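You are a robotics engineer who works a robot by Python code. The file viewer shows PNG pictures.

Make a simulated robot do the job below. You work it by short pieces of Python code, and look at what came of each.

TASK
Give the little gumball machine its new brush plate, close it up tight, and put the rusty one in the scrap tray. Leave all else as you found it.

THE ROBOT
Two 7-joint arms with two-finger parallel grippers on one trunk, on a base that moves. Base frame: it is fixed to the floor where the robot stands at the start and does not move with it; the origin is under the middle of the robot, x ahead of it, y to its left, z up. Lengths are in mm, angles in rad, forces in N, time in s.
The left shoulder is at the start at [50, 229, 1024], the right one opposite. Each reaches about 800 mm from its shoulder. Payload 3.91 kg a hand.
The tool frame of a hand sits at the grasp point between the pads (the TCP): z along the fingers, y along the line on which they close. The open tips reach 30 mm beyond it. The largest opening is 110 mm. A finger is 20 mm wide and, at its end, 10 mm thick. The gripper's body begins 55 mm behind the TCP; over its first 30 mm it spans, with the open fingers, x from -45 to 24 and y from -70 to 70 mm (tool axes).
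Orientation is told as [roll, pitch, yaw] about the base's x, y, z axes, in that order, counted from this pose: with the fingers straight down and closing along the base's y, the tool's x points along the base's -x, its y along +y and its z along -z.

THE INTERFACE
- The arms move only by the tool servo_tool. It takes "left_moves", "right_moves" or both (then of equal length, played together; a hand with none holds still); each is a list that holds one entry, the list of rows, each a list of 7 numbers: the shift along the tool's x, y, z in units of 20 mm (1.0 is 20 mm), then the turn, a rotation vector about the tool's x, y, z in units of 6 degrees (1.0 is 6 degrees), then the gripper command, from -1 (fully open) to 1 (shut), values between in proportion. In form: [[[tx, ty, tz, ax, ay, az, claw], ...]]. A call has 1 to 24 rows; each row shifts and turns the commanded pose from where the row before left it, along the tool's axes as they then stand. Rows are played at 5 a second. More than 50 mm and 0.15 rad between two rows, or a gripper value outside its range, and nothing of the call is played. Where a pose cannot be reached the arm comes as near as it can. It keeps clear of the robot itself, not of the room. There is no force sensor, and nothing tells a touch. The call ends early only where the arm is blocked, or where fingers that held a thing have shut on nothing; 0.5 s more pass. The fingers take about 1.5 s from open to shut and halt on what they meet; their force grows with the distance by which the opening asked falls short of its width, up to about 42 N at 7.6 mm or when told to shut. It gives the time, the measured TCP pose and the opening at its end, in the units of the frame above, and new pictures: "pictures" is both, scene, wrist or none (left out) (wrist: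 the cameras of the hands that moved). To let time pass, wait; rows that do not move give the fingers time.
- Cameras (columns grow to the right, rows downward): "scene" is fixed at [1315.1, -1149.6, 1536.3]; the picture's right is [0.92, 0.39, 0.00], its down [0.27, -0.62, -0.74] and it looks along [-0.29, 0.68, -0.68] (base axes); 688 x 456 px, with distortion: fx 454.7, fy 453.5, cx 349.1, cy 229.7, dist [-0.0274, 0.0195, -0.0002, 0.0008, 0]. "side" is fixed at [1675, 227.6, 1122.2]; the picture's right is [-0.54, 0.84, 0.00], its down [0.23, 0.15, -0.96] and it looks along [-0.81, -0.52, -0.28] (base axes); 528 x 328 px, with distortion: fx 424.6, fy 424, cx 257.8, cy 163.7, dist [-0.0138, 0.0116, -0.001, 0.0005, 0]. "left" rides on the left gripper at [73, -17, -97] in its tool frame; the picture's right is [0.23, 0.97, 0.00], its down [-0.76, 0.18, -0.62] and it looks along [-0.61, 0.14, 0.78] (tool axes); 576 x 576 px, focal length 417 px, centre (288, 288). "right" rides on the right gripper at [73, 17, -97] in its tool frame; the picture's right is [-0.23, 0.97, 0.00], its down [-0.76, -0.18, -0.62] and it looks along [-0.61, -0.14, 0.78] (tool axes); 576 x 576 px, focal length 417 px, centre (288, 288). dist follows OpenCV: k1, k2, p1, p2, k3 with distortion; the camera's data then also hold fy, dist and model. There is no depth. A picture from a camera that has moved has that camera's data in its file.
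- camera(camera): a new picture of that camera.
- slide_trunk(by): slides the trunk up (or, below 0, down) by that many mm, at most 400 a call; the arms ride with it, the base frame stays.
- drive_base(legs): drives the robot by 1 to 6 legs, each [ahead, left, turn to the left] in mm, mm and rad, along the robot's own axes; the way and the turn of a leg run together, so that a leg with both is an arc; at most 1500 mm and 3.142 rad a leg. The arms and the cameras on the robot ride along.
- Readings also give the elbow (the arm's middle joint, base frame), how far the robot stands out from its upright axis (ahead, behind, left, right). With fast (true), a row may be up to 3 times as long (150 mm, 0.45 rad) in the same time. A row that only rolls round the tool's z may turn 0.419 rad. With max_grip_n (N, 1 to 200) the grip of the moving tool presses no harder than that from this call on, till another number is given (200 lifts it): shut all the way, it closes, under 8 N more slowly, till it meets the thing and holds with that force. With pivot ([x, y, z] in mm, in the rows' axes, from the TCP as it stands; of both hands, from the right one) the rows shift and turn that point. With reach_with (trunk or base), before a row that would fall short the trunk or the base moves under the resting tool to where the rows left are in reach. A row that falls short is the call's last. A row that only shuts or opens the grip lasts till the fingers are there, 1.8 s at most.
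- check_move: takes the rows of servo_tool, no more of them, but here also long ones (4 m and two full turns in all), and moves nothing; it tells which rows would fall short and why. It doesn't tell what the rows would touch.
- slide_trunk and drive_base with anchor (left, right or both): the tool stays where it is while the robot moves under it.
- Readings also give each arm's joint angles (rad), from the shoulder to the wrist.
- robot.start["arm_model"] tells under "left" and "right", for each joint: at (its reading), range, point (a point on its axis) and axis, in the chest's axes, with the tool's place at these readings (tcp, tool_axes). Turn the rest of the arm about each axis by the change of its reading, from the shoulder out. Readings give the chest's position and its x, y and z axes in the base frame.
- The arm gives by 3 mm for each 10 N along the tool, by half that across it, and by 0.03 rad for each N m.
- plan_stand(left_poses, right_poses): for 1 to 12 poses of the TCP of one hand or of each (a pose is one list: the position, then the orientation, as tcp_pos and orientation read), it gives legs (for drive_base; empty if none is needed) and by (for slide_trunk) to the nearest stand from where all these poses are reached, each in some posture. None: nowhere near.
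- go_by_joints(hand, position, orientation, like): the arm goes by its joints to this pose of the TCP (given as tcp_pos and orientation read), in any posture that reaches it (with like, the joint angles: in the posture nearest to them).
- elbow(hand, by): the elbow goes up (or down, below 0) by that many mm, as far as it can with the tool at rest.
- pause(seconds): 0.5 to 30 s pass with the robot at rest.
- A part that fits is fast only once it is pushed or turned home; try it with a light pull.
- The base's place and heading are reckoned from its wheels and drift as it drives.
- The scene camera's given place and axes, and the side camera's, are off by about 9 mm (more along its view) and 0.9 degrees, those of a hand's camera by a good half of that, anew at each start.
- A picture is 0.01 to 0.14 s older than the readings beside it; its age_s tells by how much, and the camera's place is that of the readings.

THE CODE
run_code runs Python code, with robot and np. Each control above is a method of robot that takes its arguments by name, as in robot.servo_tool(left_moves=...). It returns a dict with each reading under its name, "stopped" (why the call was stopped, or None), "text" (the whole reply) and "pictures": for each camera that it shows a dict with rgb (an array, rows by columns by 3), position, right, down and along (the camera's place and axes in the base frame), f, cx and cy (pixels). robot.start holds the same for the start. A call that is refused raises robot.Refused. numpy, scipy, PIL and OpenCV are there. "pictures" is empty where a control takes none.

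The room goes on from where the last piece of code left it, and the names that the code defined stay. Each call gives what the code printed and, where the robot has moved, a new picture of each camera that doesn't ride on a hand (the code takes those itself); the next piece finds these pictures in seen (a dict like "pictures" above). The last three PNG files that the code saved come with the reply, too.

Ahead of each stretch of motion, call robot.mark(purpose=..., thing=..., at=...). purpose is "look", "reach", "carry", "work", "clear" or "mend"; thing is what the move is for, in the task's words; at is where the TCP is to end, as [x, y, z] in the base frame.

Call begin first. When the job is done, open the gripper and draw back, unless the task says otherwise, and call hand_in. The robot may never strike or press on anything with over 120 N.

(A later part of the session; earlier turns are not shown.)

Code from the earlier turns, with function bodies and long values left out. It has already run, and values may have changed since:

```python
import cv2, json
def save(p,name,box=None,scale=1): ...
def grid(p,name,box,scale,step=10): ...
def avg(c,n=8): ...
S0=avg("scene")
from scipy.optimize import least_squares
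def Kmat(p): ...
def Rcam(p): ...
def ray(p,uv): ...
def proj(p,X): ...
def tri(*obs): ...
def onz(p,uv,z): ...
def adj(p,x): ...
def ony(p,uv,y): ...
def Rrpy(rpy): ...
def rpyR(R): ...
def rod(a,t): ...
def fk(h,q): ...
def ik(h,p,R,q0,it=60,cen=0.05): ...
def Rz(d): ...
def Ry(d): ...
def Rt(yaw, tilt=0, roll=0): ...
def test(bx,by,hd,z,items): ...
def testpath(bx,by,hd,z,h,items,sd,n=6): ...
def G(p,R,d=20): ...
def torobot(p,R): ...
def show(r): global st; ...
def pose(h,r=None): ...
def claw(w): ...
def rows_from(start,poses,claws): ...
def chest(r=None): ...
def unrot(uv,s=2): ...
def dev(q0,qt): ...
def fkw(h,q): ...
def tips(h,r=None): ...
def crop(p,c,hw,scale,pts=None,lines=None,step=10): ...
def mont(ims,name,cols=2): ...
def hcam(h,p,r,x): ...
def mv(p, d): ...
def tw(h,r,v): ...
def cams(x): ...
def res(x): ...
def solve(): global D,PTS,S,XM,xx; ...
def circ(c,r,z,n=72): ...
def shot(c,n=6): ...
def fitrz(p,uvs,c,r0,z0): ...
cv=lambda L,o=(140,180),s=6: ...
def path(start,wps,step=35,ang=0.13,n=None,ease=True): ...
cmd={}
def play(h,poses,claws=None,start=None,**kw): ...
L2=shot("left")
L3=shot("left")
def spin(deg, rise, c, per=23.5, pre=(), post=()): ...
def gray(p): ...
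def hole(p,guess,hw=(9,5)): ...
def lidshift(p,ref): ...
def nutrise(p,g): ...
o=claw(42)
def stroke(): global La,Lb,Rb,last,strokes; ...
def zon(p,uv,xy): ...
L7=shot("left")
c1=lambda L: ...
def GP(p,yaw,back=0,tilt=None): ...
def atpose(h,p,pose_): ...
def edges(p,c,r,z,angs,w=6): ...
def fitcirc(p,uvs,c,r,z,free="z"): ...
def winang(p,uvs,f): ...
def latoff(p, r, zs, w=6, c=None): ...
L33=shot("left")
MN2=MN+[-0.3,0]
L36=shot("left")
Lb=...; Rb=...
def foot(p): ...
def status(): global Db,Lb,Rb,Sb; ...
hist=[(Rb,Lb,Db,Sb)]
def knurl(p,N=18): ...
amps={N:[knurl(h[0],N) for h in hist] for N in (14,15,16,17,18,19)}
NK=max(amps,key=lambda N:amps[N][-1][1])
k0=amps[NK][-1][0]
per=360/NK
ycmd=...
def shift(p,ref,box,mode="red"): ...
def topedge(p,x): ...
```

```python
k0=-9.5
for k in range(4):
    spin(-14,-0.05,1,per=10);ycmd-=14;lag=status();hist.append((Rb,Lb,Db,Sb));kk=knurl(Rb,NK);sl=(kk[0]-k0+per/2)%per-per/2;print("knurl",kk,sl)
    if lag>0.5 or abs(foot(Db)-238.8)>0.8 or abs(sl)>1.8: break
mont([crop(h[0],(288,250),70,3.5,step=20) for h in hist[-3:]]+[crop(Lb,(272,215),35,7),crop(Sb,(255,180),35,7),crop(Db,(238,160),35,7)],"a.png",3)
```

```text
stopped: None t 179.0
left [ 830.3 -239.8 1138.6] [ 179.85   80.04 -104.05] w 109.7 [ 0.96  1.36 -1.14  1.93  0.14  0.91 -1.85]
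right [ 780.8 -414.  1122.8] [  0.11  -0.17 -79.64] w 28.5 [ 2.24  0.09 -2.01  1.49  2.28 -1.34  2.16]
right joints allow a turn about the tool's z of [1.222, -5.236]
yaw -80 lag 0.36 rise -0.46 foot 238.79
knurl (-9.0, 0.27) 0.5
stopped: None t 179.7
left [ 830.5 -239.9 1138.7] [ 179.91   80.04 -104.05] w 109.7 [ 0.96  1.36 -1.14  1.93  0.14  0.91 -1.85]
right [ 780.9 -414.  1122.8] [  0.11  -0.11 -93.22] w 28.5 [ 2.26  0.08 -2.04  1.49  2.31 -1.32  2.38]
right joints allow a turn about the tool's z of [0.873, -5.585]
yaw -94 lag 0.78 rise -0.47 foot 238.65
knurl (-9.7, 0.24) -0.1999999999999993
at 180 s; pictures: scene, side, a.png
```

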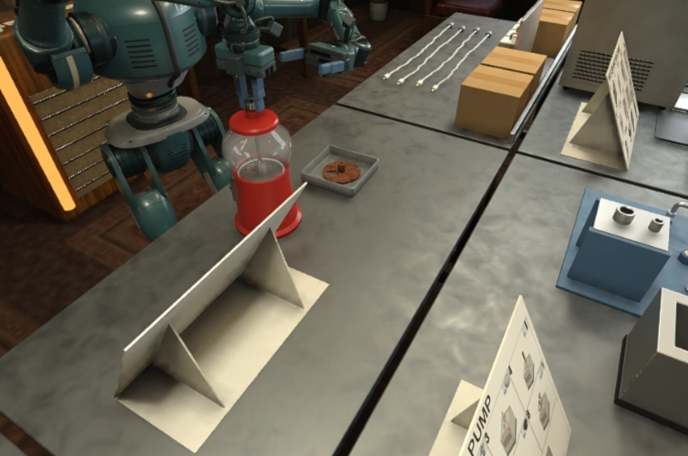

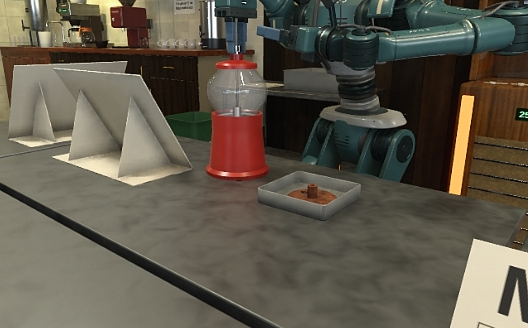

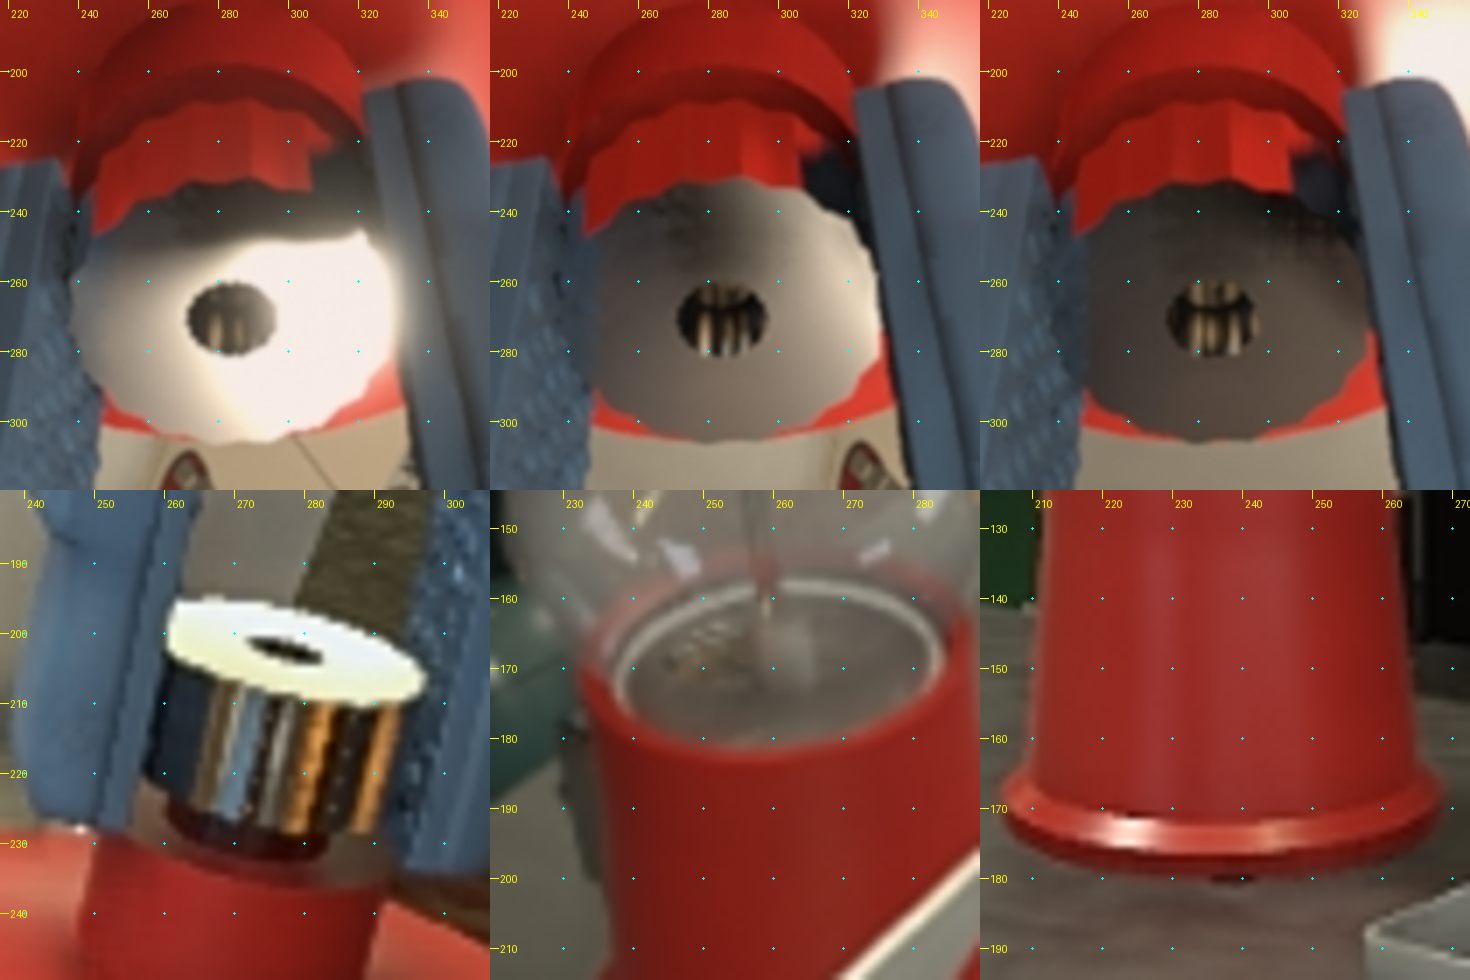

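```python
prev=lag
for k in range(3):
    spin(-10,-0.02,1,per=5);ycmd-=10;lag=status();hist.append((Rb,Lb,Db,Sb));kk=knurl(Rb,NK);sl=(kk[0]-k0+per/2)%per-per/2;print("knurl",kk,sl)
    if lag>1.6 or lag<prev+0.05 or abs(foot(Db)-238.8)>0.7 or abs(sl)>2.0: break
    prev=lag
mont([crop(h[0],(288,250),70,3.5,step=20) for h in hist[-3:]]+[crop(Lb,(272,215),35,7),crop(Sb,(255,180),35,7),crop(Db,(238,160),35,7)],"a.png",3)
```

```text
stopped: None t 180.5
left [ 830.5 -239.9 1139. ] [ 180.02   80.04 -103.93] w 109.7 [ 0.96  1.36 -1.14  1.93  0.14  0.91 -1.85]
right [ 781.7 -414.2 1121.4] [   0.06   -0.06 -103.19] w 28.5 [ 2.28  0.07 -2.08  1.49  2.35 -1.29  2.53]
right joints allow a turn about the tool's z of [0.698, -5.76]
yaw -104 lag 0.81 rise -0.49 foot 238.68
knurl (-9.3, 0.25) 0.1999999999999993
at 180 s; pictures: scene, side, a.png
```

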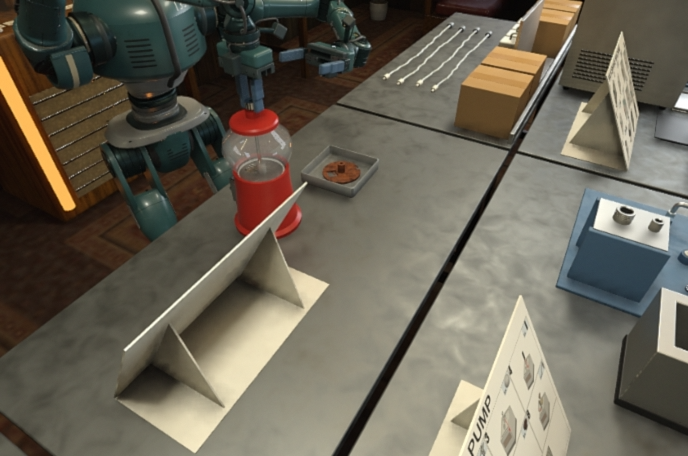

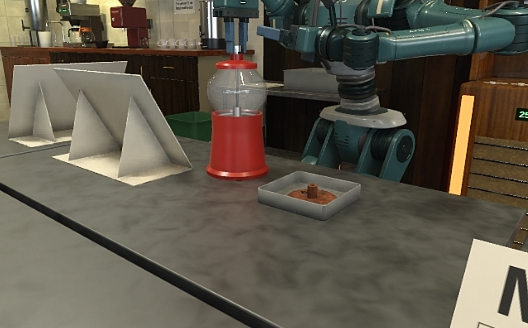

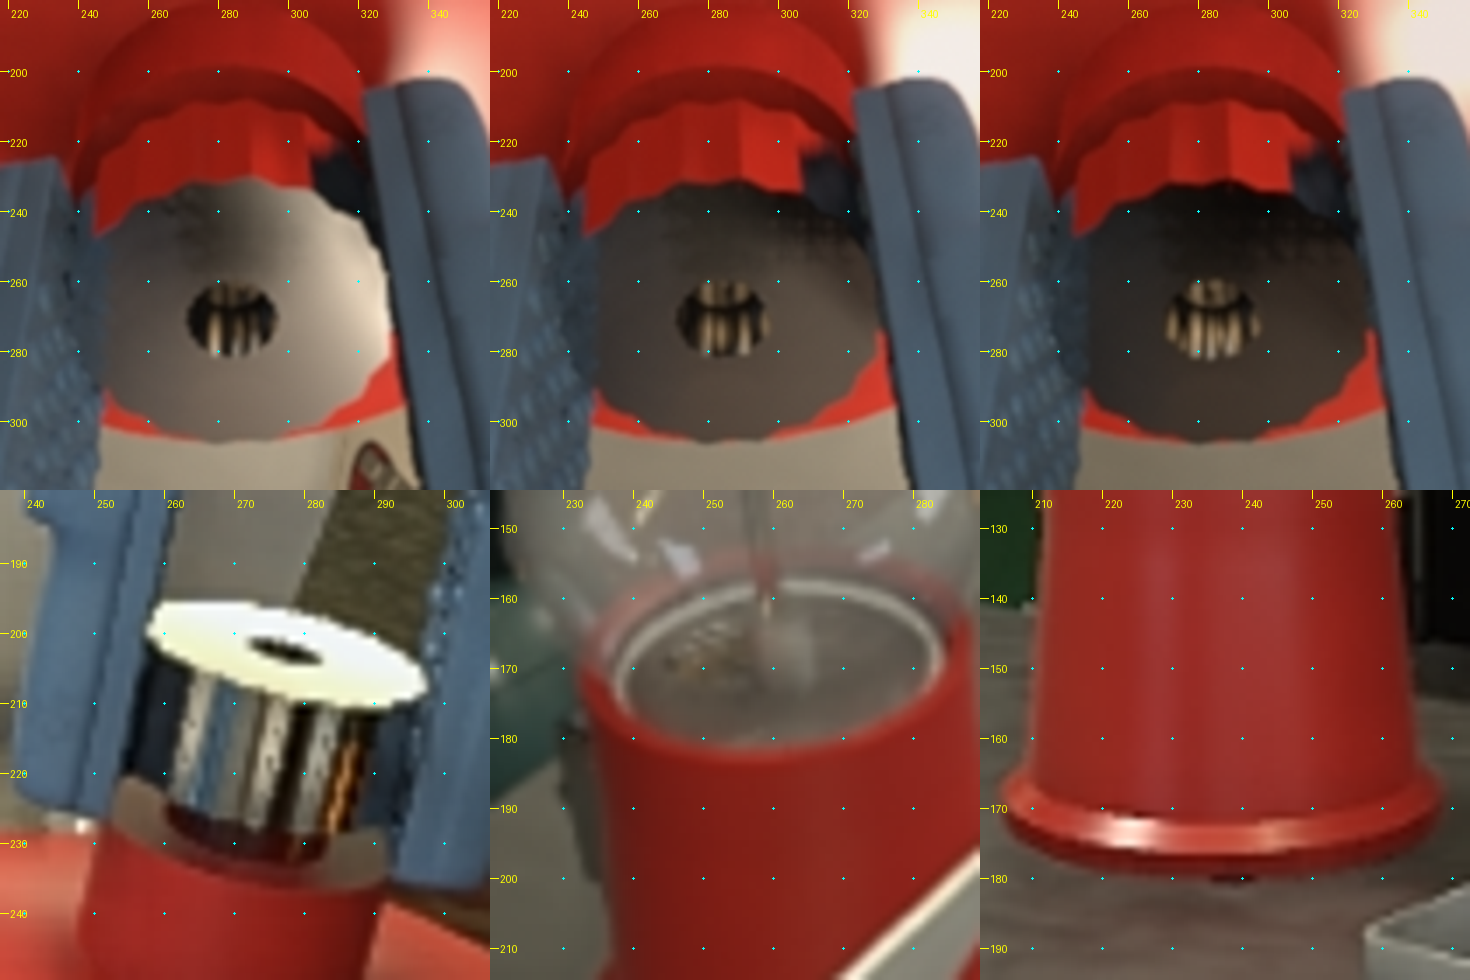

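```python
for k in range(2):
    spin(-13,-0.02,1,per=7);ycmd-=13;lag=status();hist.append((Rb,Lb,Db,Sb));kk=knurl(Rb,NK);sl=(kk[0]-k0+per/2)%per-per/2;print("knurl",kk,sl)
    if lag>1.9 or abs(foot(Db)-238.8)>0.7 or abs(sl)>2.0: break
mont([crop(h[0],(288,250),70,3.5,step=20) for h in hist[-3:]]+[crop(Lb,(272,215),35,7),crop(Sb,(255,180),35,7),crop(Db,(238,160),35,7)],"a.png",3)
```

```text
stopped: None t 181.2
left [ 830.4 -240.  1138.7] [ 179.74   80.21 -104.16] w 109.7 [ 0.96  1.36 -1.14  1.93  0.14  0.91 -1.85]
right [ 781.6 -414.7 1121.4] [   0.23    0.11 -116.37] w 28.5 [ 2.31  0.06 -2.11  1.49  2.38 -1.27  2.74]
right joints allow a turn about the tool's z of [0.524, -5.934]
yaw -117 lag 0.63 rise -0.47 foot 238.80
knurl (-0.6, 0.25) 8.9
at 181 s; pictures: scene, side, a.png
```

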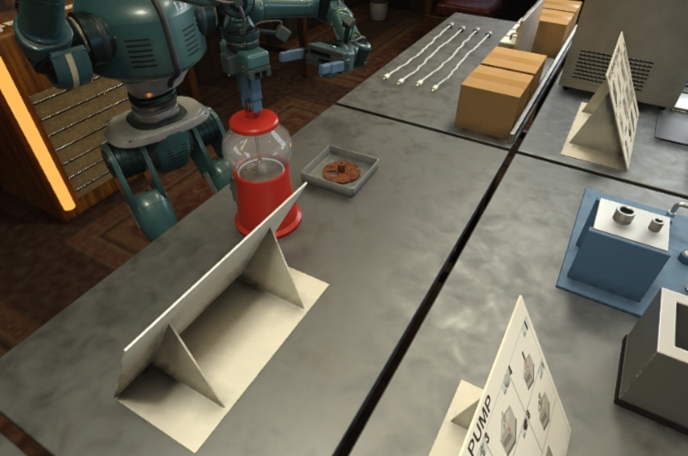

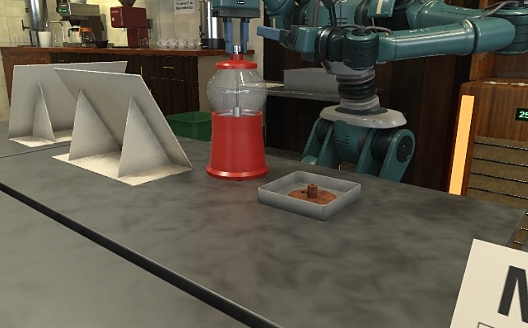

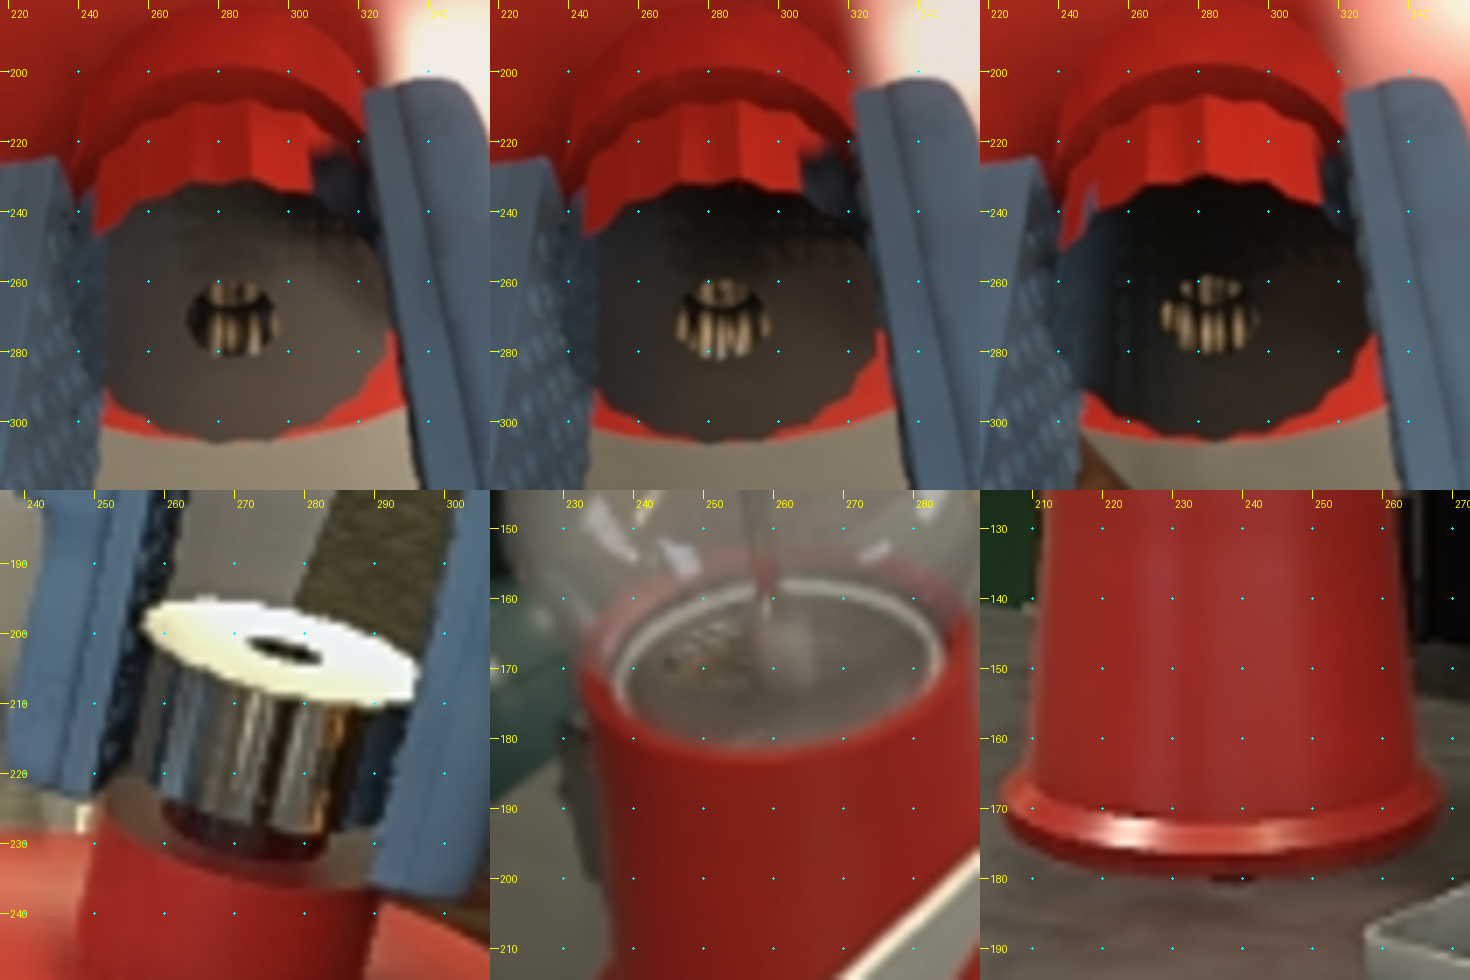

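```python
END=np.array([700.,-545,1195])
robot.mark(purpose="clear",thing="gumball machine's top nut",at=END.tolist())
cmd["right"]=(np.r_[MN2,1122],Rt(ycmd))
ps=[cmd["right"],(np.r_[MN2,1137],Rt(ycmd)),(np.r_[MN2,1160],Rt(ycmd))]
ps+=path(ps[-1],[([770,-435,1185],Rt(ycmd+5)),(END,Rt(ycmd+40))],step=32)
play("right",ps,[claw(50)]+[-1]*(len(ps)-1),start=cmd["right"])
Lf=shot("left");Sf=shot("scene",12);Df=shot("side",12)
print(nutrise(Lf,(277,202)),foot(Df))
mont([crop(S0,(305,170),(85,80),4.2,step=20),crop(Sf,(305,170),(85,80),4.2,step=20),crop(Df,(280,135),(95,95),3.6,step=20),crop(Lf,(250,280),95,3.6,step=20)],"a.png")
```

```text
stopped: None t 184.2
left [ 830.  -239.9 1138.9] [ 179.97   80.16 -104.05] w 109.7 [ 0.96  1.36 -1.14  1.93  0.14  0.91 -1.85]
right [ 699.1 -545.  1195.7] [  0.4    0.11 -76.72] w 109.6 [ 2.43  0.56 -2.02  1.76  2.27 -1.52  1.97]
err [-0.9  0.   0.7] [ 0.2  -0.36  0.28]
right joints allow a turn about the tool's z of [1.396, -5.236]
(-0.42, array([276.59, 202.57]), array([ 0.47, -1.61], dtype=float32)) 238.94252881576654
at 184 s; pictures: scene, side, a.png
```

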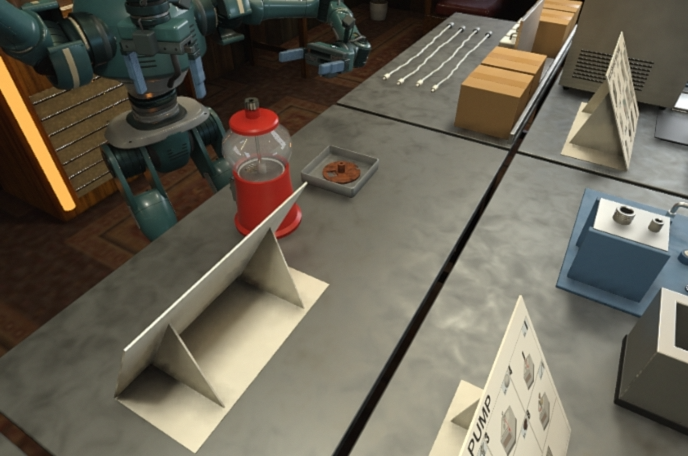

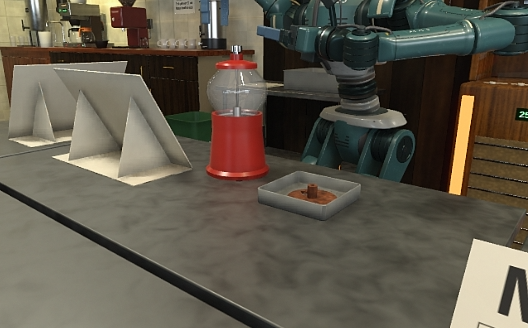

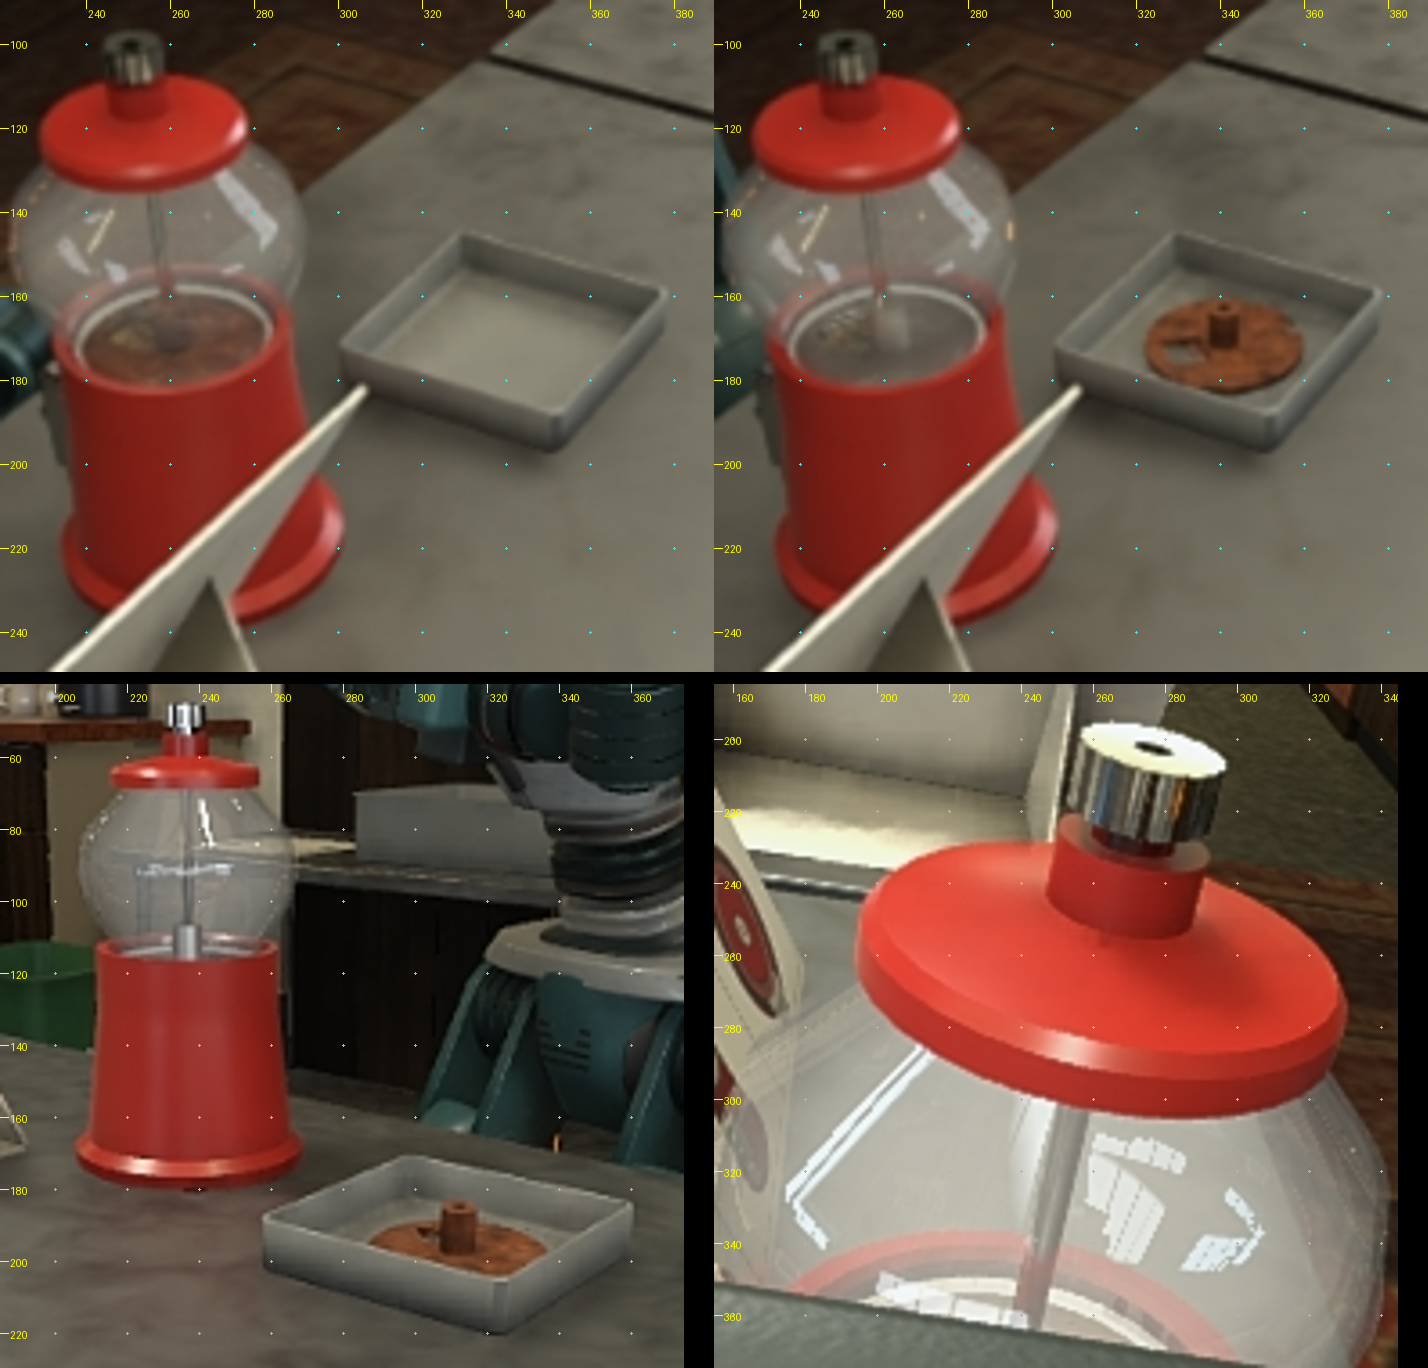

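Request:
hand_in()

```text
Handed in.
```

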